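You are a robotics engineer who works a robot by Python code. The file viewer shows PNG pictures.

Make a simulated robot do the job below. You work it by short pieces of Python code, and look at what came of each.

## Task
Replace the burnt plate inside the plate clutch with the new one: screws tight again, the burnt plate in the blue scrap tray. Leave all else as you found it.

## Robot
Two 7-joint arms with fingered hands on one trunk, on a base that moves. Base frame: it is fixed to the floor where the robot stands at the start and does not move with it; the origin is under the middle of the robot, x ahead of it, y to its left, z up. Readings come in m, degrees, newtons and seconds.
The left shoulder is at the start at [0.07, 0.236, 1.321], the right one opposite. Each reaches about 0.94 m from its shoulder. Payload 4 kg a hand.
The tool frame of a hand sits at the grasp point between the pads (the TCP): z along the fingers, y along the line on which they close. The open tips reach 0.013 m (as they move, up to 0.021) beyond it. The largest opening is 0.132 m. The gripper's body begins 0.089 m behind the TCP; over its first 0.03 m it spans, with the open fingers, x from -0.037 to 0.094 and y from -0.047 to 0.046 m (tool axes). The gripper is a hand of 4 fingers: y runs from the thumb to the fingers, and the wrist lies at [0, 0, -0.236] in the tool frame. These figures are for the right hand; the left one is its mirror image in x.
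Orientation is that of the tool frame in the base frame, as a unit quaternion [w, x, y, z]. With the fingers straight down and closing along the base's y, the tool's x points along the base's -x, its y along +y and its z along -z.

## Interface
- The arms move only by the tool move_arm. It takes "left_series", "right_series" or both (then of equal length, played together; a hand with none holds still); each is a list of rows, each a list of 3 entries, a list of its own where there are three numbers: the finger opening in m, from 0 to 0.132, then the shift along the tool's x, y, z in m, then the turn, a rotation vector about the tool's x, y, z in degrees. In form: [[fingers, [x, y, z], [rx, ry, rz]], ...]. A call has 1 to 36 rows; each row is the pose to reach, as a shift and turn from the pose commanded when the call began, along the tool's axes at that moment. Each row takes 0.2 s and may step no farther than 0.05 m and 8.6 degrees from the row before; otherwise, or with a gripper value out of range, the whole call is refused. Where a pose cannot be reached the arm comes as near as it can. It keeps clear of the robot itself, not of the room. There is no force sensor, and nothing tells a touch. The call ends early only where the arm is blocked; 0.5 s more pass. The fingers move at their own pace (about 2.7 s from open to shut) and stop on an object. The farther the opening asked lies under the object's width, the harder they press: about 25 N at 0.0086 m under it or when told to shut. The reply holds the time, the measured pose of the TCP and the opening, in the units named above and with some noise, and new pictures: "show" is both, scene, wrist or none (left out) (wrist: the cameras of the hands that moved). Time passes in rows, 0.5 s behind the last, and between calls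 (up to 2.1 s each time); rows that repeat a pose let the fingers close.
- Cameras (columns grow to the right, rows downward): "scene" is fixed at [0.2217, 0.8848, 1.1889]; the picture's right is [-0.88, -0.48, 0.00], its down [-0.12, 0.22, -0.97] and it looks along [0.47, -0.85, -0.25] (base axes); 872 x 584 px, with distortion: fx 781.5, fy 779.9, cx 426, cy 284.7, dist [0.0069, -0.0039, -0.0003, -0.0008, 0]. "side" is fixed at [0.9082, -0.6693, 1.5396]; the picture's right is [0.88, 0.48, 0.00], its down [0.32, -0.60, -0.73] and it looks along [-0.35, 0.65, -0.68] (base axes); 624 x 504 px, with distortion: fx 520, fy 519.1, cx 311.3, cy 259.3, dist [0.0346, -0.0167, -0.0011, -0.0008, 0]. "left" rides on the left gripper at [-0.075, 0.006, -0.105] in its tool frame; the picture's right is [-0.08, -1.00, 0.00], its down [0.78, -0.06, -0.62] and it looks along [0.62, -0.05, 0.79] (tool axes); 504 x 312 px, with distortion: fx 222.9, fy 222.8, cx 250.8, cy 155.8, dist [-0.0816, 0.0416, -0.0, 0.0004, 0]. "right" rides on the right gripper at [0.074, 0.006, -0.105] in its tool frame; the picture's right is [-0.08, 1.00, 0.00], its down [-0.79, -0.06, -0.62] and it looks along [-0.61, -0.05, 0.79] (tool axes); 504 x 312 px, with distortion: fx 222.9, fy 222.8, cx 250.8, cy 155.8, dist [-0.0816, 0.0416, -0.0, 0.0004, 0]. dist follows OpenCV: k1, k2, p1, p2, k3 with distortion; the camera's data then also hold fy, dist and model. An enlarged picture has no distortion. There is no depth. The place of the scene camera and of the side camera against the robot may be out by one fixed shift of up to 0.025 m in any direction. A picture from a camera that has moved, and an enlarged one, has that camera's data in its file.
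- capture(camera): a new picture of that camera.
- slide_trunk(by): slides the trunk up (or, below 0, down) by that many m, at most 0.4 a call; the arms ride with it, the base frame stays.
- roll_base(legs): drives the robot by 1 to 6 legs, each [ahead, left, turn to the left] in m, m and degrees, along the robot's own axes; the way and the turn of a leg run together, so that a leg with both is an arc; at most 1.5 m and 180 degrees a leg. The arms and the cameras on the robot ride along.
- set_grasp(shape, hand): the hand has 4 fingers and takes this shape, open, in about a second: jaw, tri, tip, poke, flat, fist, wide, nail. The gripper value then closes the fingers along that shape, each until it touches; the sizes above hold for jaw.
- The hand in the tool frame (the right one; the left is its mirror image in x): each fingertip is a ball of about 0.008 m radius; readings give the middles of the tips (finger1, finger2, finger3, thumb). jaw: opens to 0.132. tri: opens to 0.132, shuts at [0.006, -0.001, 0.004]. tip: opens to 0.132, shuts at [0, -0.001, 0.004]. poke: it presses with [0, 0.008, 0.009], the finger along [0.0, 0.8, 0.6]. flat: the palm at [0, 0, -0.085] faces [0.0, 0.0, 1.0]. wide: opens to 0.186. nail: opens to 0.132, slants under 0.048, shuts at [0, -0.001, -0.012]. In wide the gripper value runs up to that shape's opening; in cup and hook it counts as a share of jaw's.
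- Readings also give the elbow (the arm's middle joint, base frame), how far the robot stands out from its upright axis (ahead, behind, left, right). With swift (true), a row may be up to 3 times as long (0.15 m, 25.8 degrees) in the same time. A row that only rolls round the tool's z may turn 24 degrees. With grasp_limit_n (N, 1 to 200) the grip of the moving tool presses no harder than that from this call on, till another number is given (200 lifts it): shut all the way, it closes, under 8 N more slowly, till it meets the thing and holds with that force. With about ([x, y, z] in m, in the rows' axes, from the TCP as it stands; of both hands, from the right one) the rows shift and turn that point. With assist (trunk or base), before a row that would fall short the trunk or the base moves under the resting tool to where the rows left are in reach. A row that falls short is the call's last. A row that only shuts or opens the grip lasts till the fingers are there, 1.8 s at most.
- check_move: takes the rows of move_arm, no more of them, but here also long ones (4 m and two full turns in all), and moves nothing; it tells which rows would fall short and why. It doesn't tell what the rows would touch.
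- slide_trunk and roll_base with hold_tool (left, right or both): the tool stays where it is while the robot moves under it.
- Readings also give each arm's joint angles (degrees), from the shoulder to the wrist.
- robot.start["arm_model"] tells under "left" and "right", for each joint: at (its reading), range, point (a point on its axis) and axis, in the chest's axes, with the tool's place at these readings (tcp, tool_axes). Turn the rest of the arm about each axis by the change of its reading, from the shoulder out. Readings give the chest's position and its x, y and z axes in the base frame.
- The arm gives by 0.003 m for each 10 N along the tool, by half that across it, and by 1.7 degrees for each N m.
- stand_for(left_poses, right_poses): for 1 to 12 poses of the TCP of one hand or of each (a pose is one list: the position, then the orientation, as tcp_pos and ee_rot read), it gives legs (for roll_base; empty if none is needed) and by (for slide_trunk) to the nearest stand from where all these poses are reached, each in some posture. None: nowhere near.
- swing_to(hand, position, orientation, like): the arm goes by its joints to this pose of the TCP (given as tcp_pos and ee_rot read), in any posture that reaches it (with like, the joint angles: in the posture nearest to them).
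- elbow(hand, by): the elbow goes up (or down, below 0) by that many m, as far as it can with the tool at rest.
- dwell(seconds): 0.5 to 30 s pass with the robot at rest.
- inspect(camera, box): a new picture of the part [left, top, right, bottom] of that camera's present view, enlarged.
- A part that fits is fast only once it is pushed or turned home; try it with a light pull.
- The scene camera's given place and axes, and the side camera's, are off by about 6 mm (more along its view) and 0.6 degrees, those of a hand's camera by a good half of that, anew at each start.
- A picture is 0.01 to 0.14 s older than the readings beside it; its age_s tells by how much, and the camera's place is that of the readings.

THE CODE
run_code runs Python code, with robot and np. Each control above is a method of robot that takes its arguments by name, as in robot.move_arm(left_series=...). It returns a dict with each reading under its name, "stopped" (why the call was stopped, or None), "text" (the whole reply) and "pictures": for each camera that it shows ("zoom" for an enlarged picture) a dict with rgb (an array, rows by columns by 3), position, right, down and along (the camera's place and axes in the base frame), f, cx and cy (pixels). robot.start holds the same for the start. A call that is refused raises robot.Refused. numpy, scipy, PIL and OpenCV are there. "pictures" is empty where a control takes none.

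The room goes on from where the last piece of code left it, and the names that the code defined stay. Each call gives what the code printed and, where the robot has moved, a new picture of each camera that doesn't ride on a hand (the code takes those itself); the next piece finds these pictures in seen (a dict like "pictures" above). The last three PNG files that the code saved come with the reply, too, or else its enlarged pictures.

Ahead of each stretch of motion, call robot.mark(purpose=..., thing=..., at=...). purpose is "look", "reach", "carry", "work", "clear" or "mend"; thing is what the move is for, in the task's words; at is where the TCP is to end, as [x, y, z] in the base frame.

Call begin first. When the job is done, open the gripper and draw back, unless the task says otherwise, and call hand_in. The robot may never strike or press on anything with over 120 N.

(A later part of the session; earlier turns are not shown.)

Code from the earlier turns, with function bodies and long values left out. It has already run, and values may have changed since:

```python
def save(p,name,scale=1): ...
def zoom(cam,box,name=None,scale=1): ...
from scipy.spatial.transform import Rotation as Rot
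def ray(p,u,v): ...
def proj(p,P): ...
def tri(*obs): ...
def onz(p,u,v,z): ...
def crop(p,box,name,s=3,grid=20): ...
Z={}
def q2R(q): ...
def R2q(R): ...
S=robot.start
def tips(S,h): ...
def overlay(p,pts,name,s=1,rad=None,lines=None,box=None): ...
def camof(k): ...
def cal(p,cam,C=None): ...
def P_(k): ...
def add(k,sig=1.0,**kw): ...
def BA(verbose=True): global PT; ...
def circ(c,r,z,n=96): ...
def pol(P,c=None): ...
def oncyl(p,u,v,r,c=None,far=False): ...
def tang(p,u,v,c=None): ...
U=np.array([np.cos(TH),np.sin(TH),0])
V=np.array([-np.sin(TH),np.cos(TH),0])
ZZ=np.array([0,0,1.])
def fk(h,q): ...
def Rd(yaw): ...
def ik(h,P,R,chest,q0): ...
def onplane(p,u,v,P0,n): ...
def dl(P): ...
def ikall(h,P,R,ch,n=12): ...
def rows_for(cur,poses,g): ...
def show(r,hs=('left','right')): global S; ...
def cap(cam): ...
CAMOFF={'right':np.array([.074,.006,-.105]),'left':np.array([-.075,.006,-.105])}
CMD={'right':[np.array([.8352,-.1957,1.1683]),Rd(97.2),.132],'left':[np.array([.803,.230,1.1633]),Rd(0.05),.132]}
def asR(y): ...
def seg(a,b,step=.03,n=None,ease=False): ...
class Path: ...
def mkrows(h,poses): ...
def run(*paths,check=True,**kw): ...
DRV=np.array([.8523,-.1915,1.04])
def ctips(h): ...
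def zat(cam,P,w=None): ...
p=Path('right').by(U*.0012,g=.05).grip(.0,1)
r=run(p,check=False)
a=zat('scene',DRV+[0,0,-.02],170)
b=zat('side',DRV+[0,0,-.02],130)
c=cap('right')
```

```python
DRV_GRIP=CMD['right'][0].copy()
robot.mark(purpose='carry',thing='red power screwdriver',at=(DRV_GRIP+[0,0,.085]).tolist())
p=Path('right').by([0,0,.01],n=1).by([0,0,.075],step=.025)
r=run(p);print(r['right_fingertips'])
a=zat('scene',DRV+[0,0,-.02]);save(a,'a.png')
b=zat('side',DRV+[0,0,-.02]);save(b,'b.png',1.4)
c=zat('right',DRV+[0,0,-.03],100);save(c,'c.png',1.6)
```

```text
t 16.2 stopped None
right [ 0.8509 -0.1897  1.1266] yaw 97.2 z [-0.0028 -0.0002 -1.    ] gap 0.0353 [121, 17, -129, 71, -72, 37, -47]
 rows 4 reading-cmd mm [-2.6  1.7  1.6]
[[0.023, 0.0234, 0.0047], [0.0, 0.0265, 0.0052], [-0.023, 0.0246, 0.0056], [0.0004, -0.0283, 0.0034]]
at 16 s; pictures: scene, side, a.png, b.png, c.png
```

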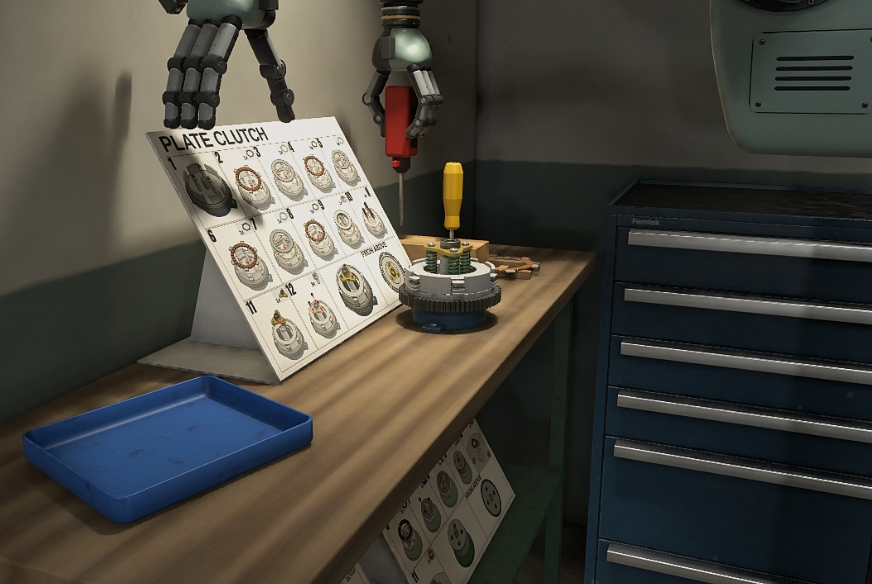

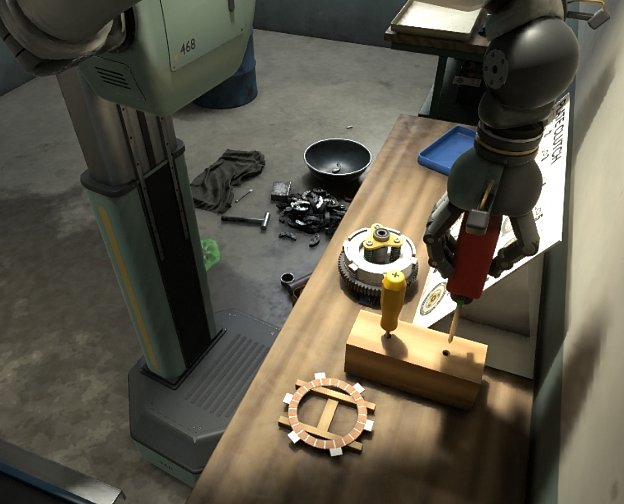

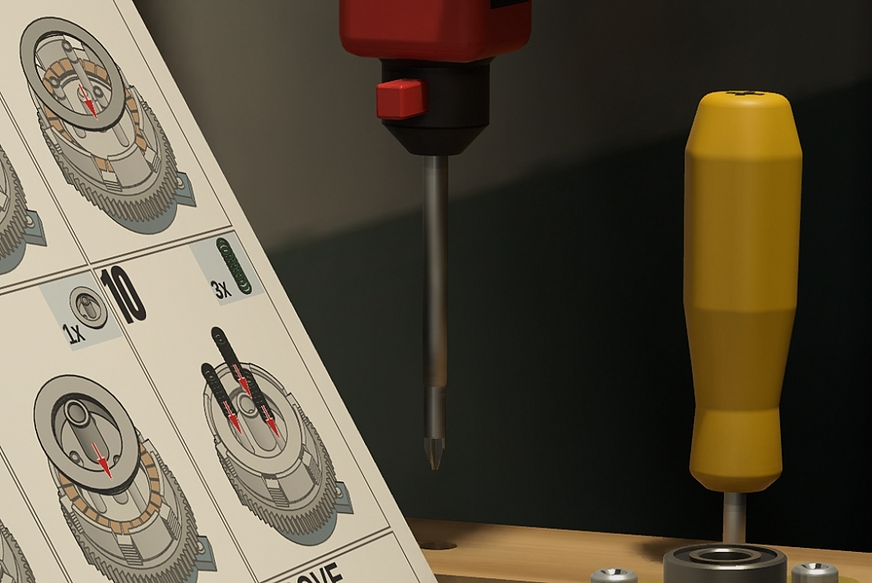

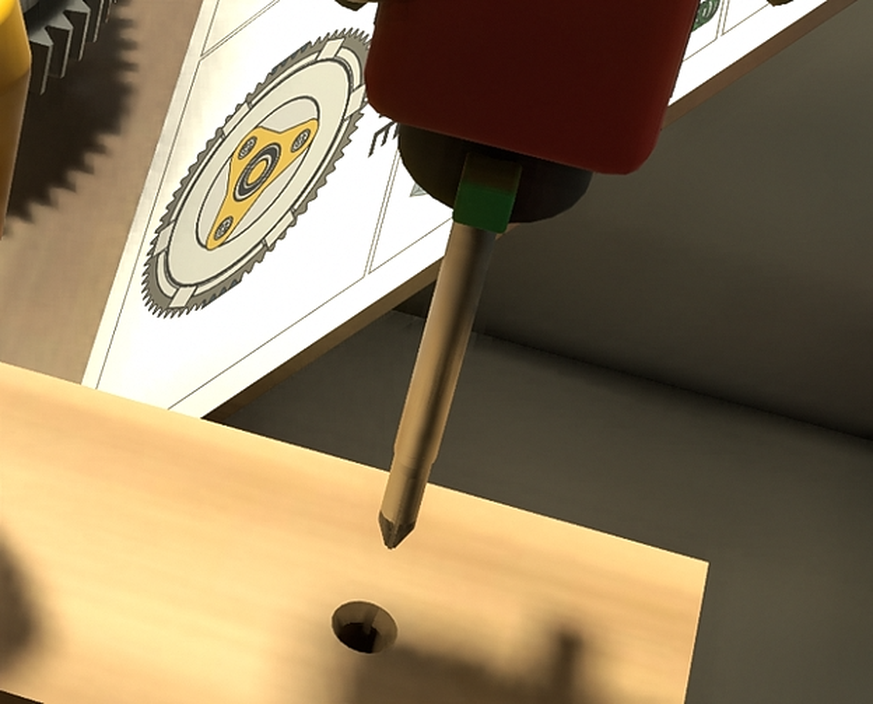

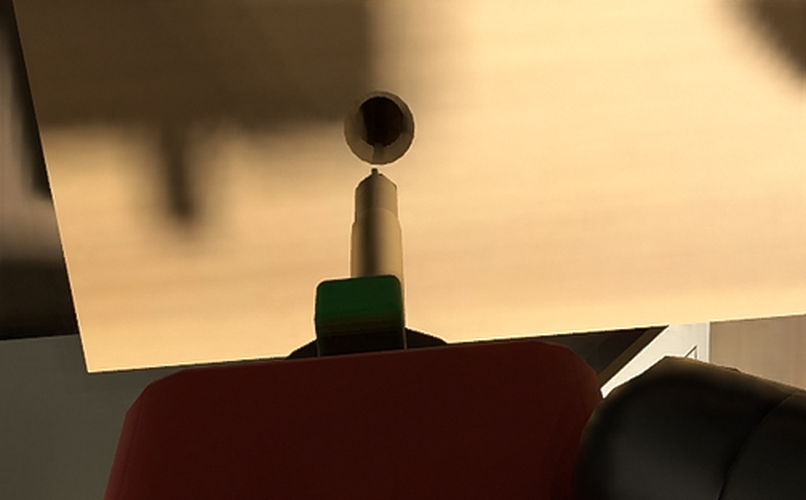

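```python
TIP,e=tri((a,436,471),(b,391.5/1.4,547/1.4));print(TIP,e,TIP-CMD['right'][0])
print('hole',tri((a,438,545),(b,364.5/1.4,627/1.4)))
def axis_from(o1,o2):
    ns=[np.cross(ray(p,*u)[1],ray(p,*v)[1]) for p,u,v in(o1,o2)];d=np.cross(*ns);return d/np.linalg.norm(d)*np.sign(d[2])
print('axis',axis_from((a,(436,160),(436,471)),(b,(474/1.4,236/1.4),(391.5/1.4,547/1.4))),axis_from((a,(436,160),(436,471)),(c,(376/1.6,270/1.6),(375/1.6,170/1.6))))
TOFF=TIP-CMD['right'][0]
tgt=PT['sA']+[0,0,.006]-TOFF
robot.mark(purpose='reach',thing='first screw',at=tgt.tolist())
P0=CMD['right'][0]
p=Path('right').curve([P0+[-.02,0,.06],tgt+[0,0,.05]],tgt,step=.035,v1=.2)
for q in p.p: print(q[0]+TOFF,(q[0]+TOFF)@U,(q[0]+TOFF)@V)
```

```text
[ 0.8532 -0.1919  0.9711] [0.0003879028909473249, 0.00038790289094743375] [-0.0003 -0.0005 -0.1539]
hole (array([ 0.8529, -0.1928,  0.9504]), [9.920464264874392e-05, 9.920464264872056e-05])
axis [-0.0141  0.0139  0.9998] [-0.016   0.0171  0.9997]
[ 0.8471 -0.1894  0.9836] 0.8169917680885618 -0.2933360574076014
[ 0.8345 -0.1789  0.998 ] 0.8057167112778517 -0.2813872490859201
[ 0.817  -0.1611  1.0097] 0.7905994747717305 -0.2615325172339977
[ 0.7969 -0.1386  1.0177] 0.773495474462705 -0.23672735017557736
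[ 0.776  -0.1138  1.022 ] 0.7557685827266838 -0.20953585140412231
[ 0.7555 -0.0889  1.0226] 0.7386007050222356 -0.18223144184034878
[ 0.7371 -0.0658  1.0192] 0.7231677253996518 -0.15705318740380236
[ 0.7223 -0.047   1.0117] 0.7108384122830524 -0.13655201605736403
[ 0.7137 -0.0359  1.    ] 0.7036566162205016 -0.1244368113405322
[ 0.7121 -0.0338  0.9906] 0.7023145069269253 -0.12215147963423285
at 16 s; pictures: none, as the robot has not moved
```

```python
def rot_to(a,b):
    a=np.array(a)/np.linalg.norm(a);v=np.cross(a,b);s=np.linalg.norm(v)
    return Rot.from_rotvec(v/s*np.arctan2(s,a@b)).as_matrix()
Rc=rot_to([-.0145,.0145,1],ZZ);RDRV0=CMD['right'][1].copy();RDRV=Rc@RDRV0;TIPT=RDRV0.T@TOFF;TOFF=RDRV@TIPT
tgt=PT['sA']+[0,0,.005]-TOFF
robot.mark(purpose='reach',thing='first screw',at=tgt.tolist())
p=Path('right').curve([P0+[-.02,0,.06],tgt+[0,0,.05]],tgt,y=RDRV,step=.035,v1=.2)
r=run(p)
def look(P,s=(3,3),w=(260,200),hand=None,hw=84):
    global a,b,c
    a=zat('scene',P);b=zat('side',P)
    for p,n,sc,ww in((a,'a.png',s[0],w[0]),(b,'b.png',s[1],w[1])):
        u,v=proj(p,np.array(P))[0].astype(int);H,W=p['rgb'].shape[:2]
        box=(max(0,u-ww//2),max(0,v-int(ww*.4)),min(W,u+ww//2),min(H,v+int(ww*.4)))
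        crop(p,box,n,sc,20)
    if hand: c=zat(hand,P,hw);save(c,'c.png',2)
look(PT['sA']+[0,0,.004],s=(5,5),w=(180,160),hand='right')
```

```text
t 19.4 stopped None
right [ 0.7134 -0.036   1.1454] yaw 97.2 z [-0.018   0.0159 -0.9997] gap 0.0353 [127, 13, -115, 99, -68, 34, -13]
 rows 10 reading-cmd mm [-1.2 -0.5  1.9]
at 19 s; pictures: scene, side, a.png, b.png, c.png
```

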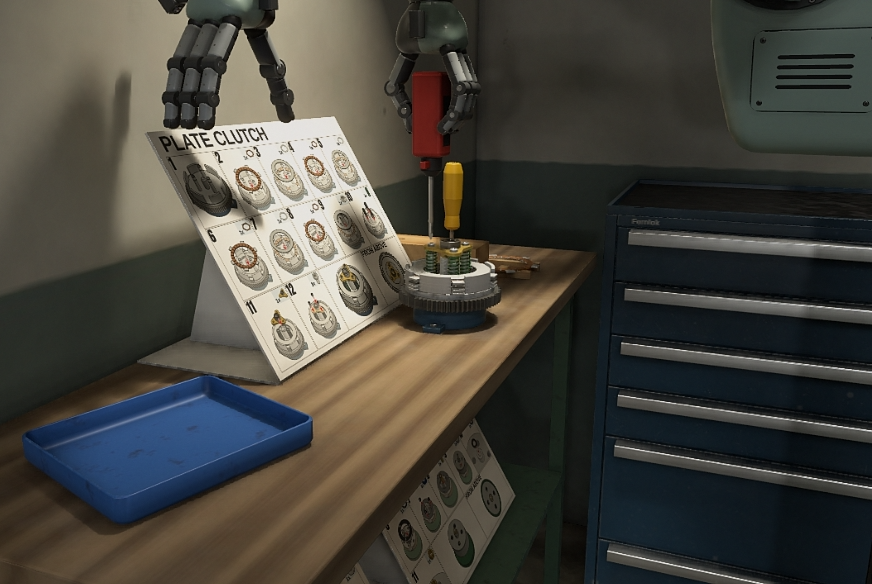

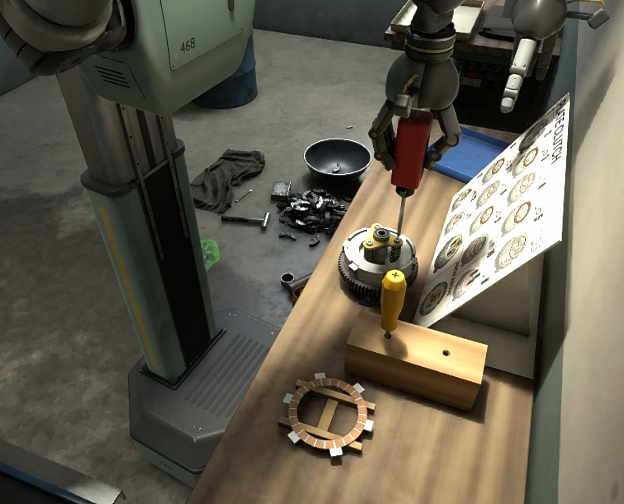

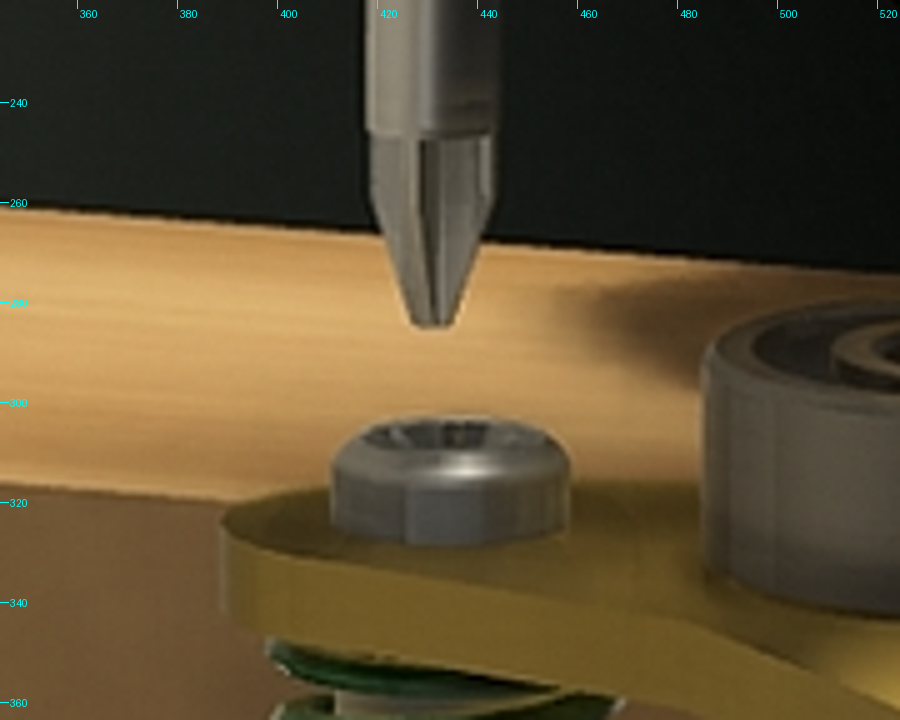

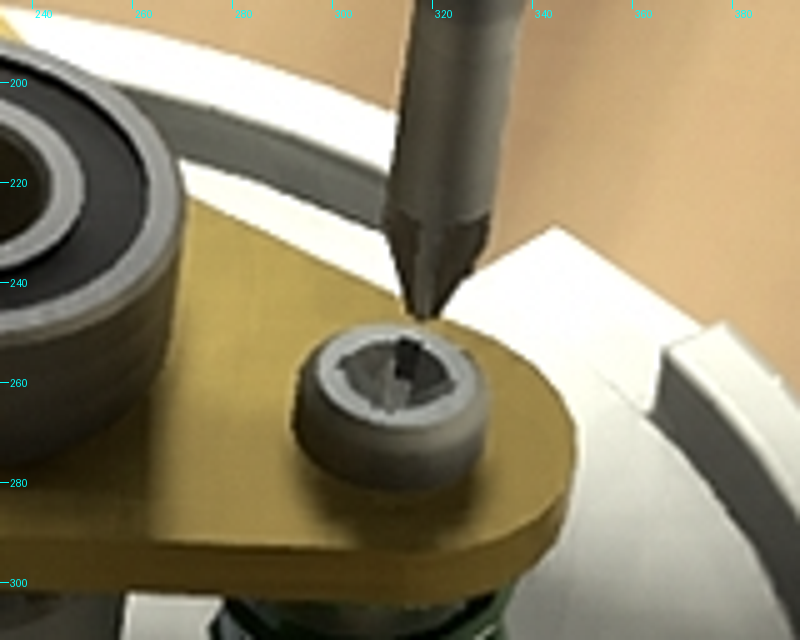

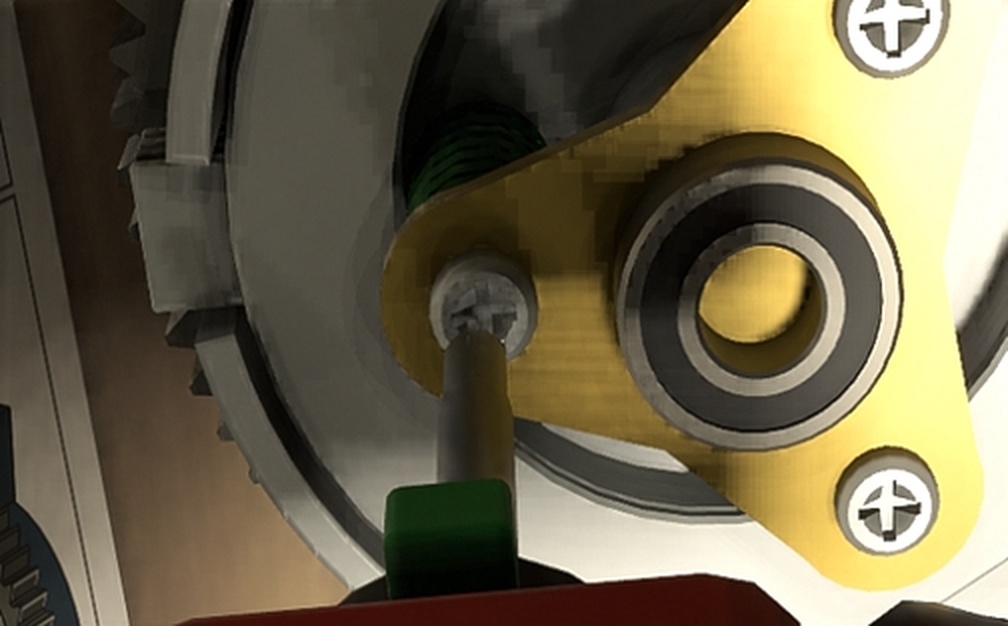

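```python
T,e=tri((a,431,284.3),(b,318.3,246));H,e2=tri((a,435,306.5),(b,312.7,258.3));print(T,e,H,e2,T-H)
d=H-T
robot.mark(purpose='work',thing='first screw (loosen)',at=(CMD['right'][0]+d+[0,0,-.003]).tolist())
p=Path('right').by([d[0],d[1],d[2]+.001],n=2).by([0,0,-.004],n=2)
r=run(p,check=False)
look(PT['sA']+[0,0,.004],s=(5,5),w=(180,160),hand='right')
```

```text
[ 0.7133 -0.0341  0.9902] [2.531707405993522e-05, 2.531707406016008e-05] [ 0.7122 -0.034   0.9852] [2.400606628531528e-05, 2.400606628525952e-05] [ 0.0011 -0.0001  0.005 ]
t 20.6 stopped None
right [ 0.7116 -0.0343  1.138 ] yaw 97.2 z [-0.0152  0.016  -0.9998] gap 0.0353 [126, 14, -115, 100, -67, 33, -12]
 rows 4 reading-cmd mm [-1.9  1.1  2.5]
at 21 s; pictures: scene, side, a.png, b.png, c.png
```

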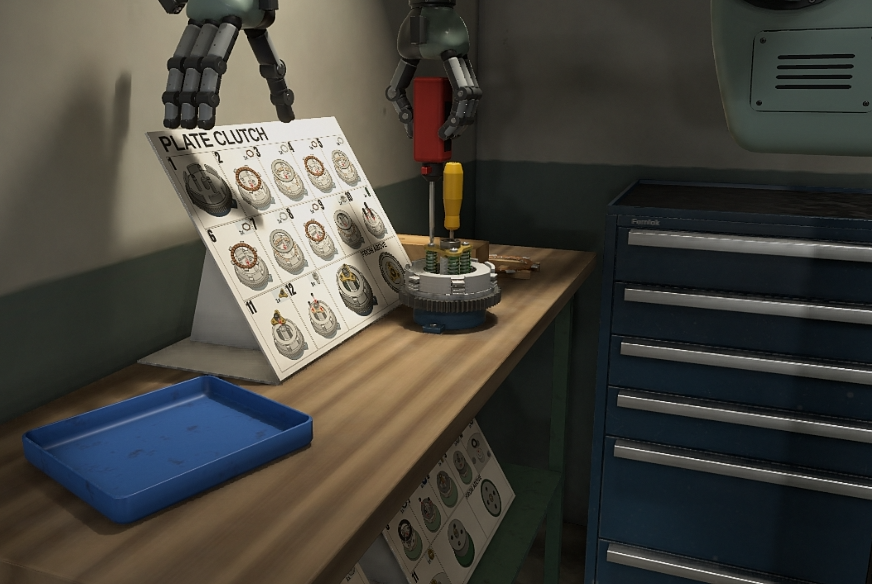

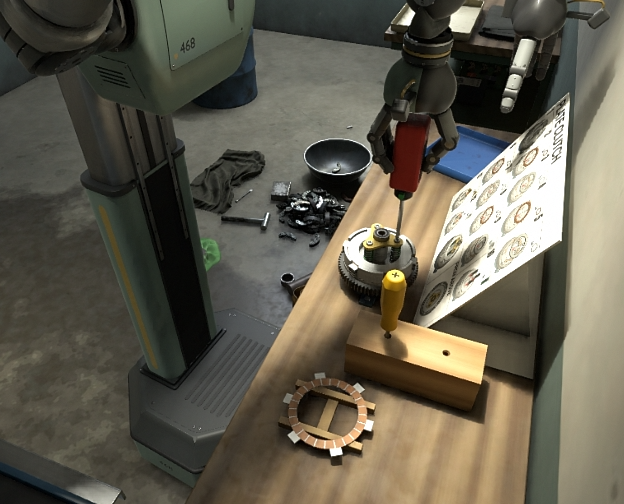

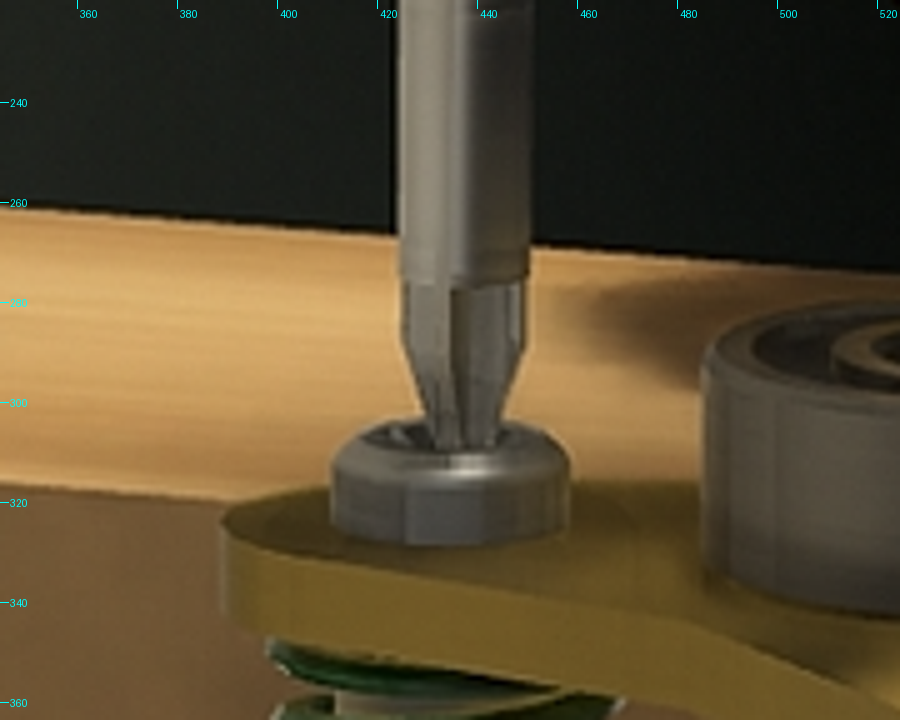

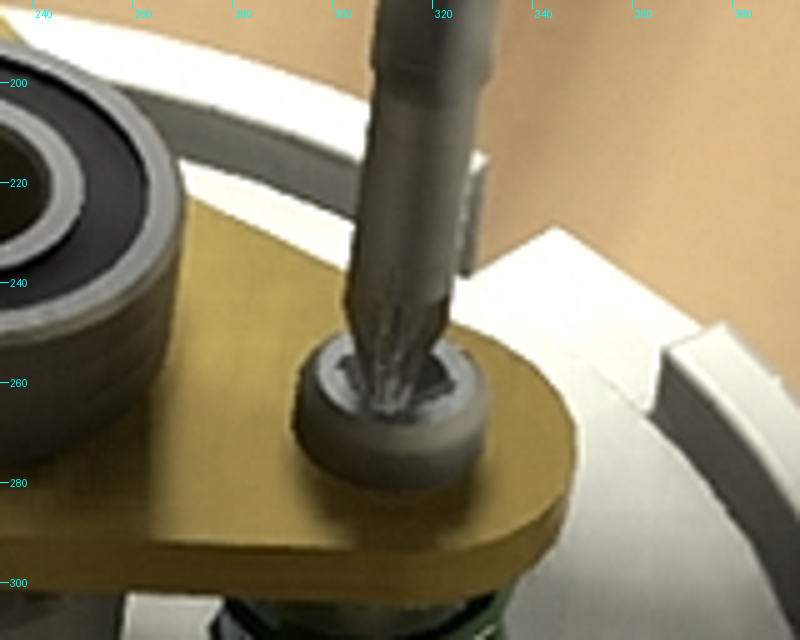

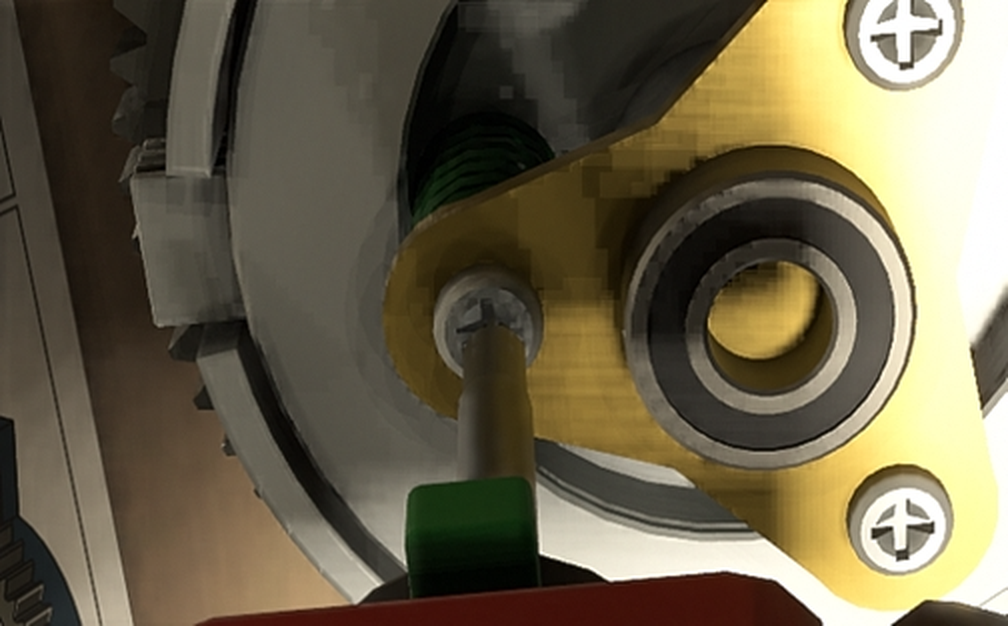

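```python
p=Path('right').by([0,0,-.0035],n=2).wait(2)
r=run(p,check=False)
look(PT['sA']+[0,0,.004],s=(5,5),w=(180,160),hand='right')
```

```text
t 21.5 stopped None
right [ 0.7112 -0.0353  1.1361] yaw 97.2 z [-0.0167  0.0174 -0.9997] gap 0.0354 [126, 14, -115, 100, -67, 33, -12]
 rows 4 reading-cmd mm [-2.3  0.1  4.1]
at 22 s; pictures: scene, side, a.png, b.png, c.png
```

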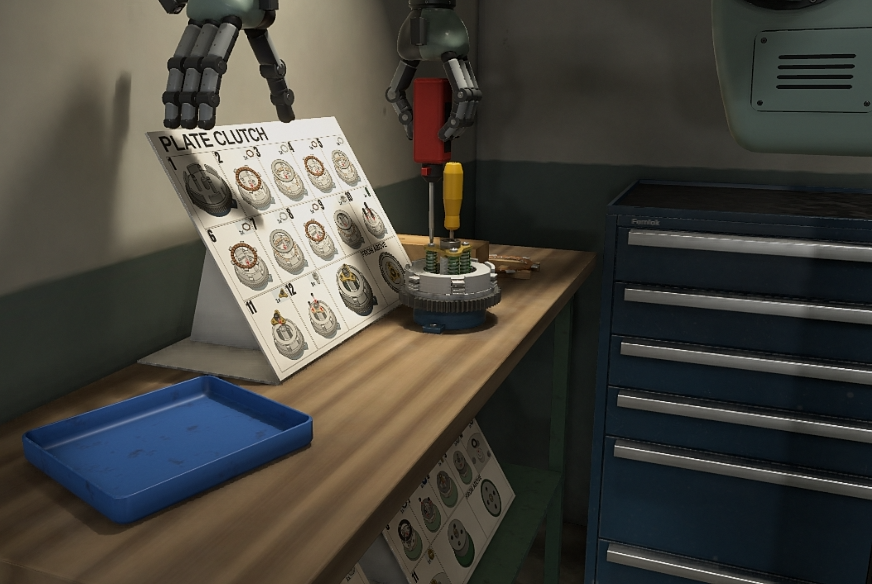

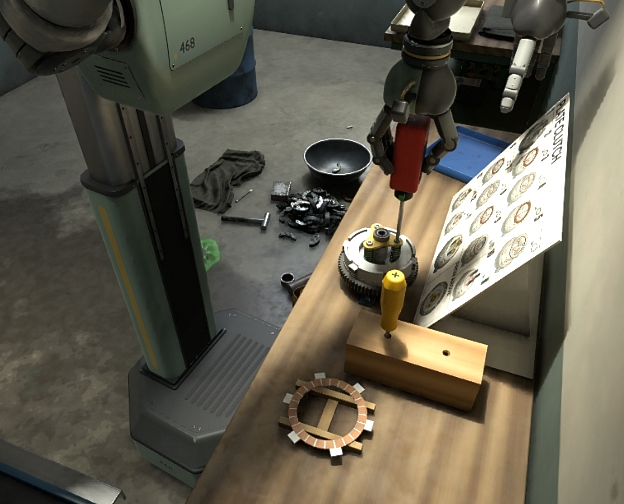

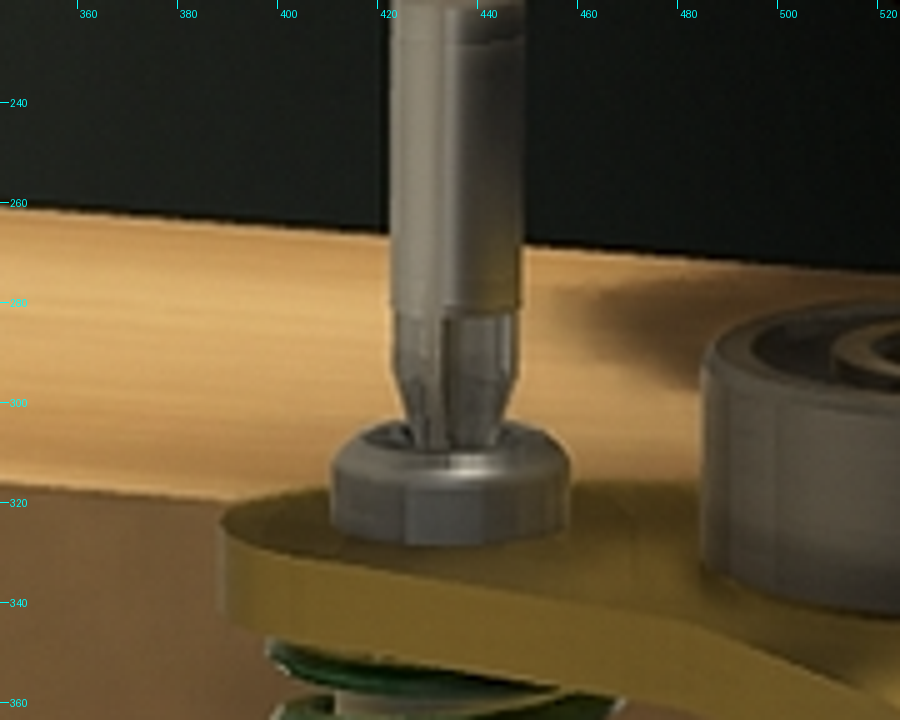

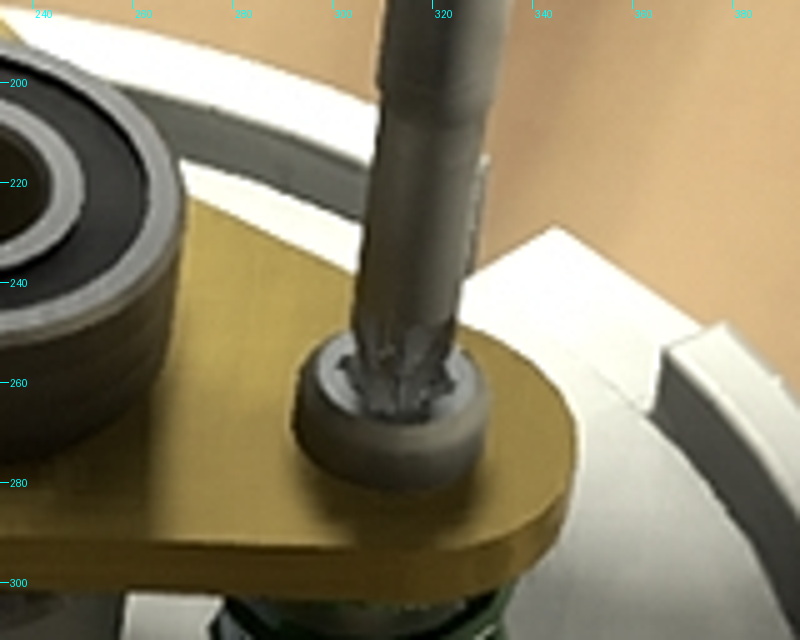

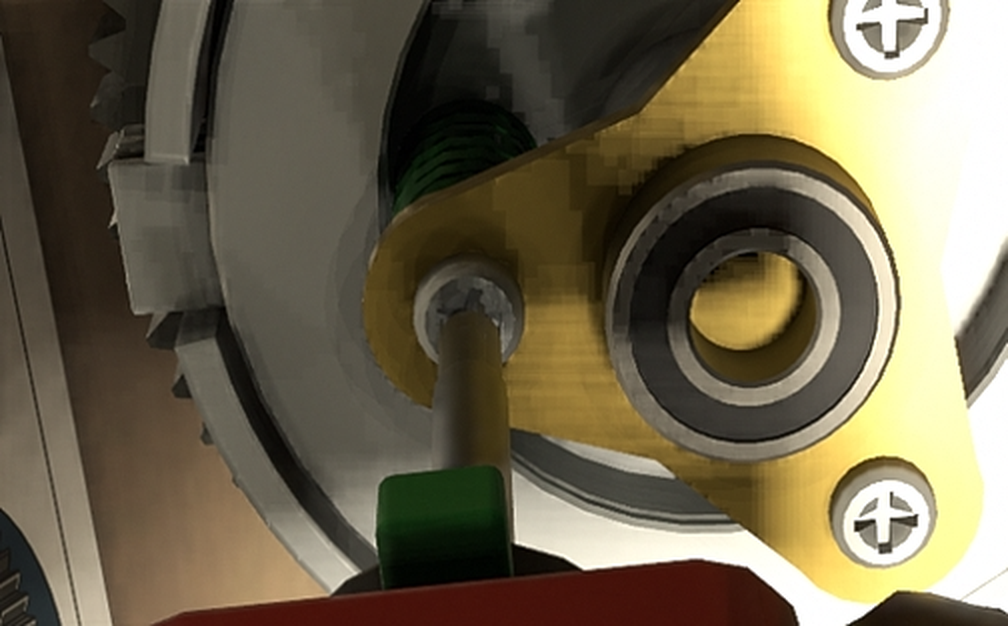

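```python
SEAT={'A':CMD['right'][0].copy()}   # commanded pose with the bit seated at about 10 N
robot.mark(purpose='reach',thing='direction pin of the power screwdriver',at=[0.706,0.012,1.085])
r=robot.set_grasp(shape='poke',hand='left');show(r,['left']);print(r['left_fingertips'],r['left_shape'])
a=zat('scene',CMD['left'][0]+[0,0,.03],200);overlay(a,ctips('left'),'a.png',rad=.008)
b=zat('side',CMD['left'][0]+[0,0,.03],130);overlay(b,ctips('left'),'b.png',rad=.008)
c=cap('left');save(c,'c.png',1.5)
```

```text
t 23.7 stopped None
left [0.8025 0.2287 1.1637] yaw -0.0 z [-0.002  0.    -1.   ] gap 0.0 [123, 29, -118, 83, -84, 29, -132]
[[-0.0229, 0.0098, -0.0321], [-0.0004, 0.01, -0.0294], [0.0223, 0.0092, -0.0318], [-0.0003, 0.0026, 0.0035]] poke
at 24 s; pictures: scene, side, a.png, b.png, c.png
```

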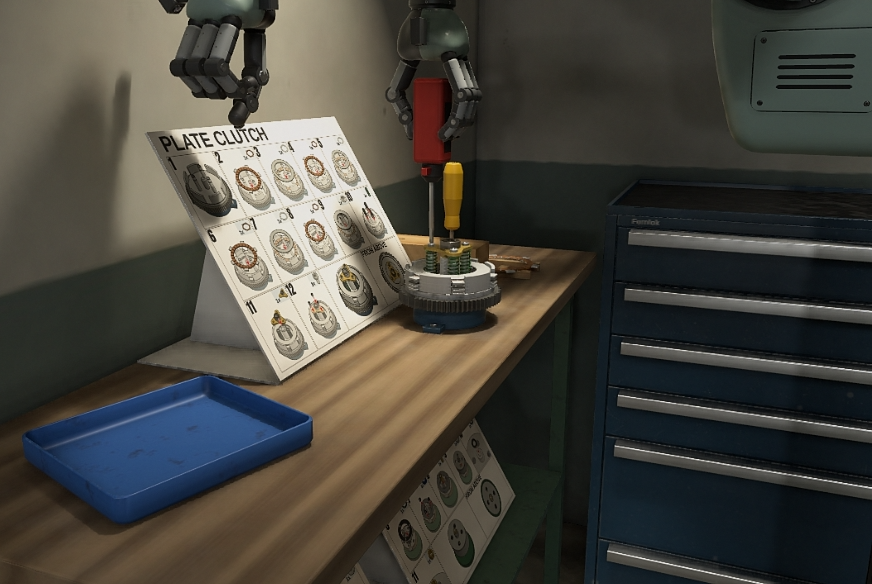

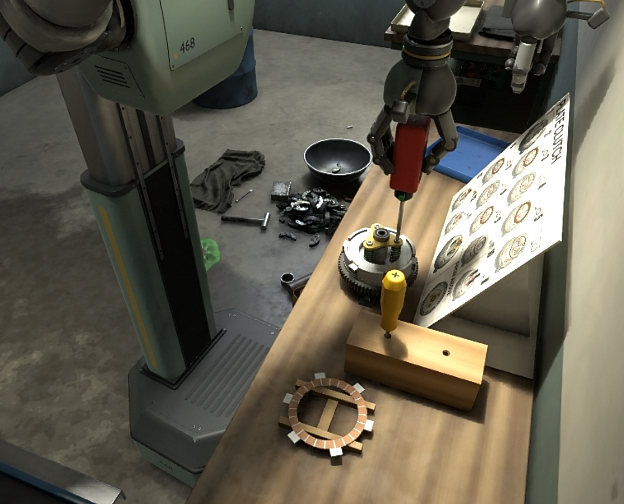

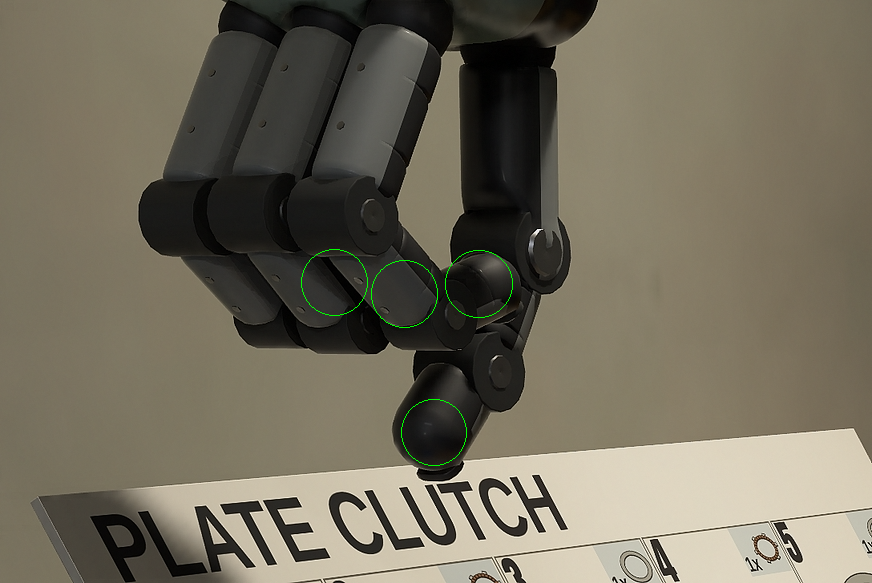

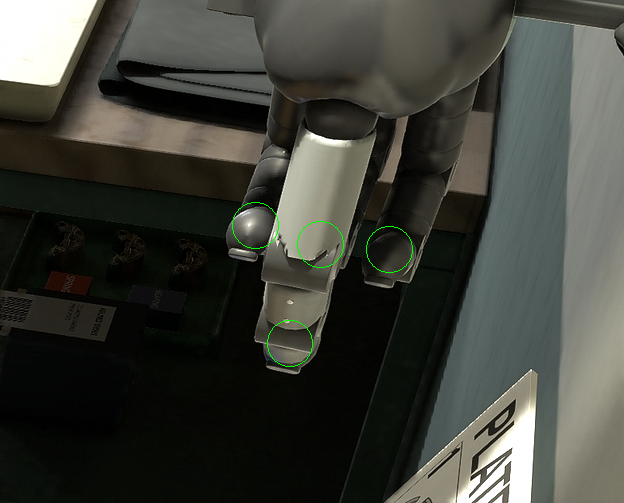

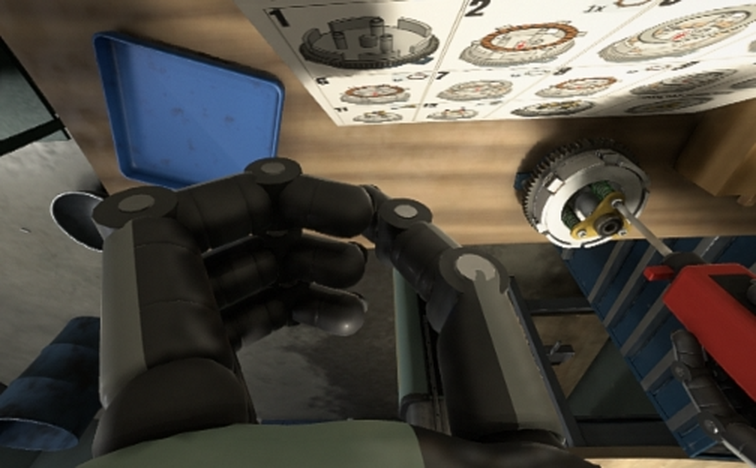

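```python
CMD['left'][2]=0.
PINc=np.array([.7122,-.034,1.084])
a=zat('scene',PINc);b=zat('side',PINc)
crop(a,(330,180,560,400),'a.png',4,20);crop(b,(210,140,420,340),'b.png',4,20)
def Rtilt(yaw,axis,deg): return Rot.from_rotvec(np.array(axis)*np.radians(deg)).as_matrix()@Rd(yaw)
RP=Rtilt(7.15,U,-72);print(RP[:,2],RP[:,1])
THB=np.array([0,.0026,.0035])
pre=PINc+V*(.031+.010+.010)-RP@THB
p=Path('left').curve([pre+V*.12+[0,0,.04]],pre,y=RP,step=.04,v1=.3,rot=(0,.9))
print(len(p.p),robot.check_move(left_series=mkrows('left',p.p))['text'])
```

```text
[ 0.1184 -0.9437 -0.309 ] [-0.0385  0.3066 -0.9511]
10 every row is in reach
left fingertips at the last pose, as now bent (base frame): [[0.722, 0.055, 1.089], [0.699, 0.05, 1.089], [0.676, 0.049, 1.089], [0.704, 0.016, 1.085]]
at 24 s; pictures: scene, side, a.png, b.png
```

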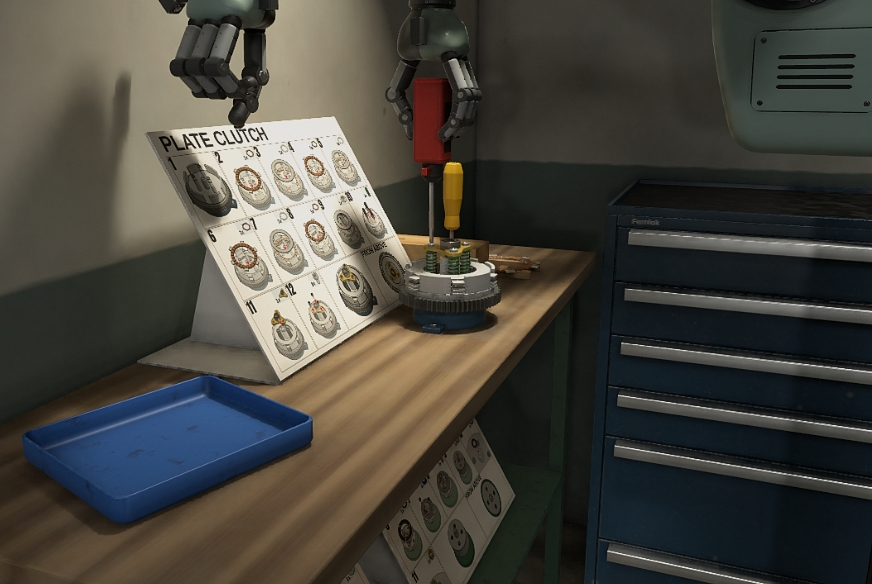

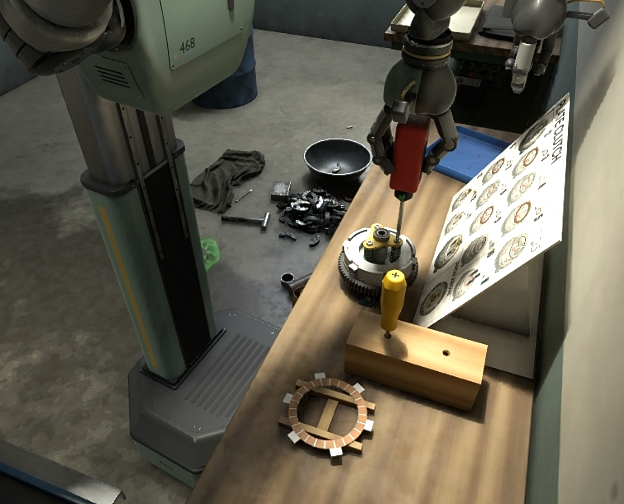

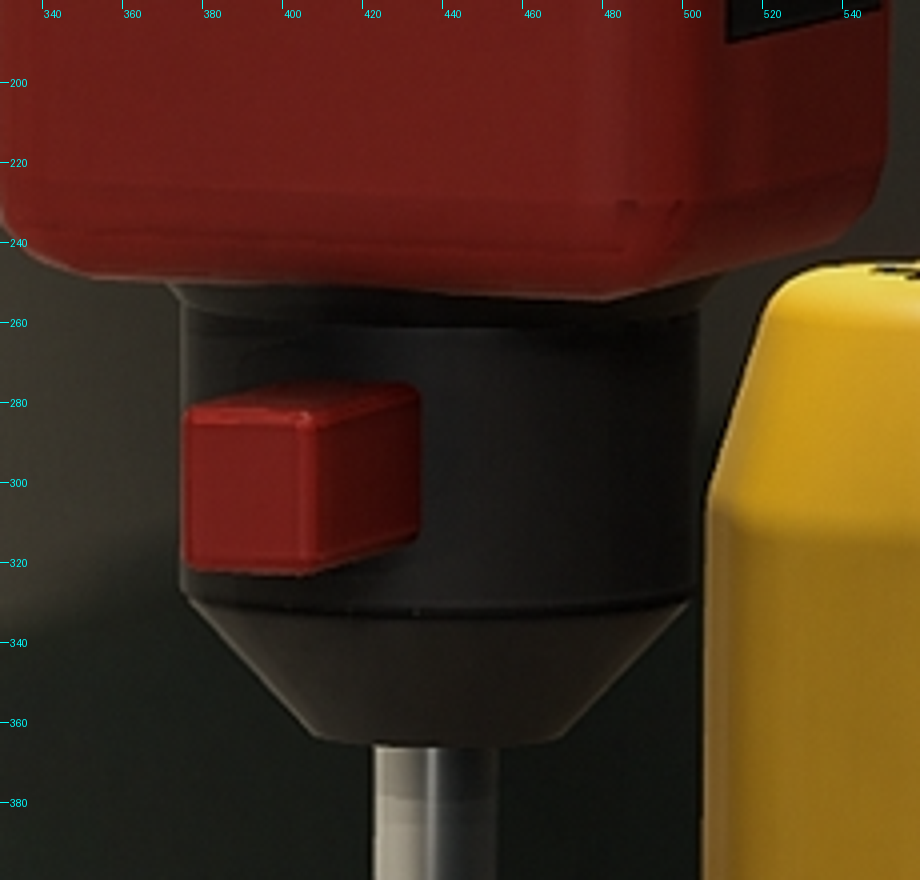

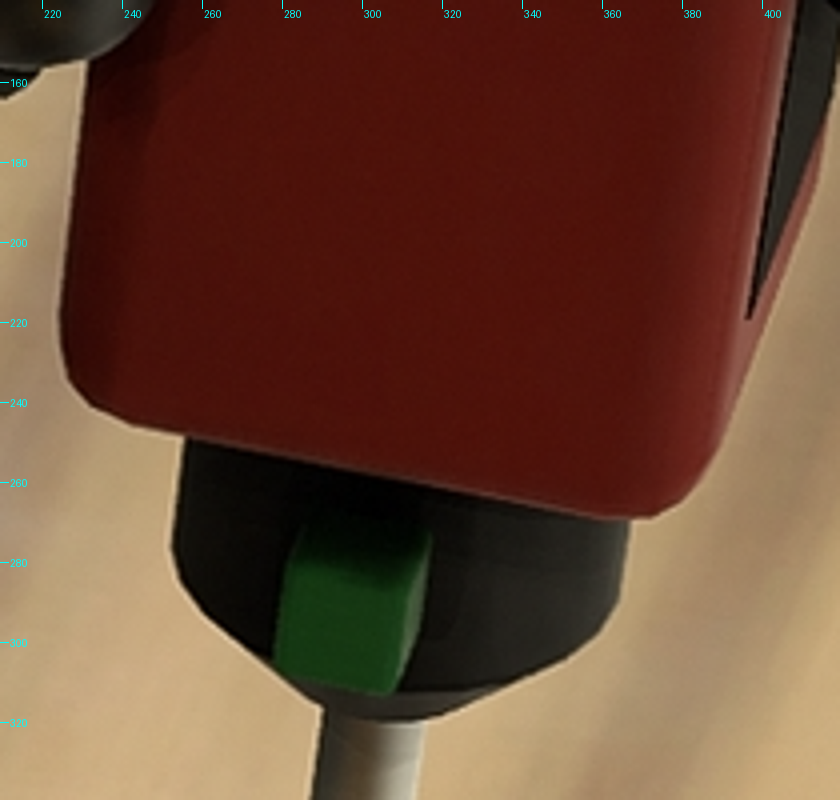

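```python
AXp,_=tri((a,438.5,362),(b,302,318));print('nose tip approx',AXp)
AXp=np.array([.7118,-.034,1.084])
red=onplane(a,391.5,302,AXp+V*.031,V);grn=onplane(b,292.5,311.5,AXp+[0,0,-.0045],ZZ)
print(red,(red-AXp)@U,grn,(grn-AXp)@U,(grn-AXp)@V)
pre=red+[0,0,-.0005]+V*(.010+.010)-RP@THB
robot.mark(purpose='reach',thing='direction pin of the power screwdriver',at=pre.tolist())
p=Path('left').curve([pre+V*.12+[0,0,.04]],pre,y=RP,step=.04,v1=.3,rot=(0,.9))
q=Path('right').by([0,0,.0028],n=2)
r=run(p,q);print(r['left_fingertips'])
a=zat('scene',red+V*.01);overlay(a,ctips('left'),'a.png',rad=.010)
b=zat('side',red+V*.01);overlay(b,ctips('left'),'b.png',rad=.010,s=1.4)
c=zat('left',red,120);save(c,'c.png',1.6)
```

```text
nose tip approx [ 0.7138 -0.0394  1.0674]
[ 0.7068 -0.0034  1.0849] -0.0011422557472956314 [ 0.7148 -0.0545  1.0795] 0.0004585246439869171 -0.020766776233268027
t 26.7 stopped None
left [0.7022 0.0194 1.0891] yaw 7.7 z [ 0.1164 -0.9442 -0.3082] gap 0.0 [84, 59, -107, 117, -6, 20, -111]
right [ 0.711  -0.0354  1.1366] yaw 97.4 z [-0.018   0.0158 -0.9997] gap 0.0351 [126, 14, -115, 100, -67, 33, -12]
 rows 10 reading-cmd mm [-1.8  0.4  1.2]
 rows 10 reading-cmd mm [-2.5  0.   1.8]
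[[-0.0231, 0.0119, -0.0332], [0.0002, 0.0104, -0.0332], [0.0228, 0.0119, -0.0331], [0.0002, -0.0002, 0.0039]]
at 27 s; pictures: scene, side, a.png, b.png, c.png
```

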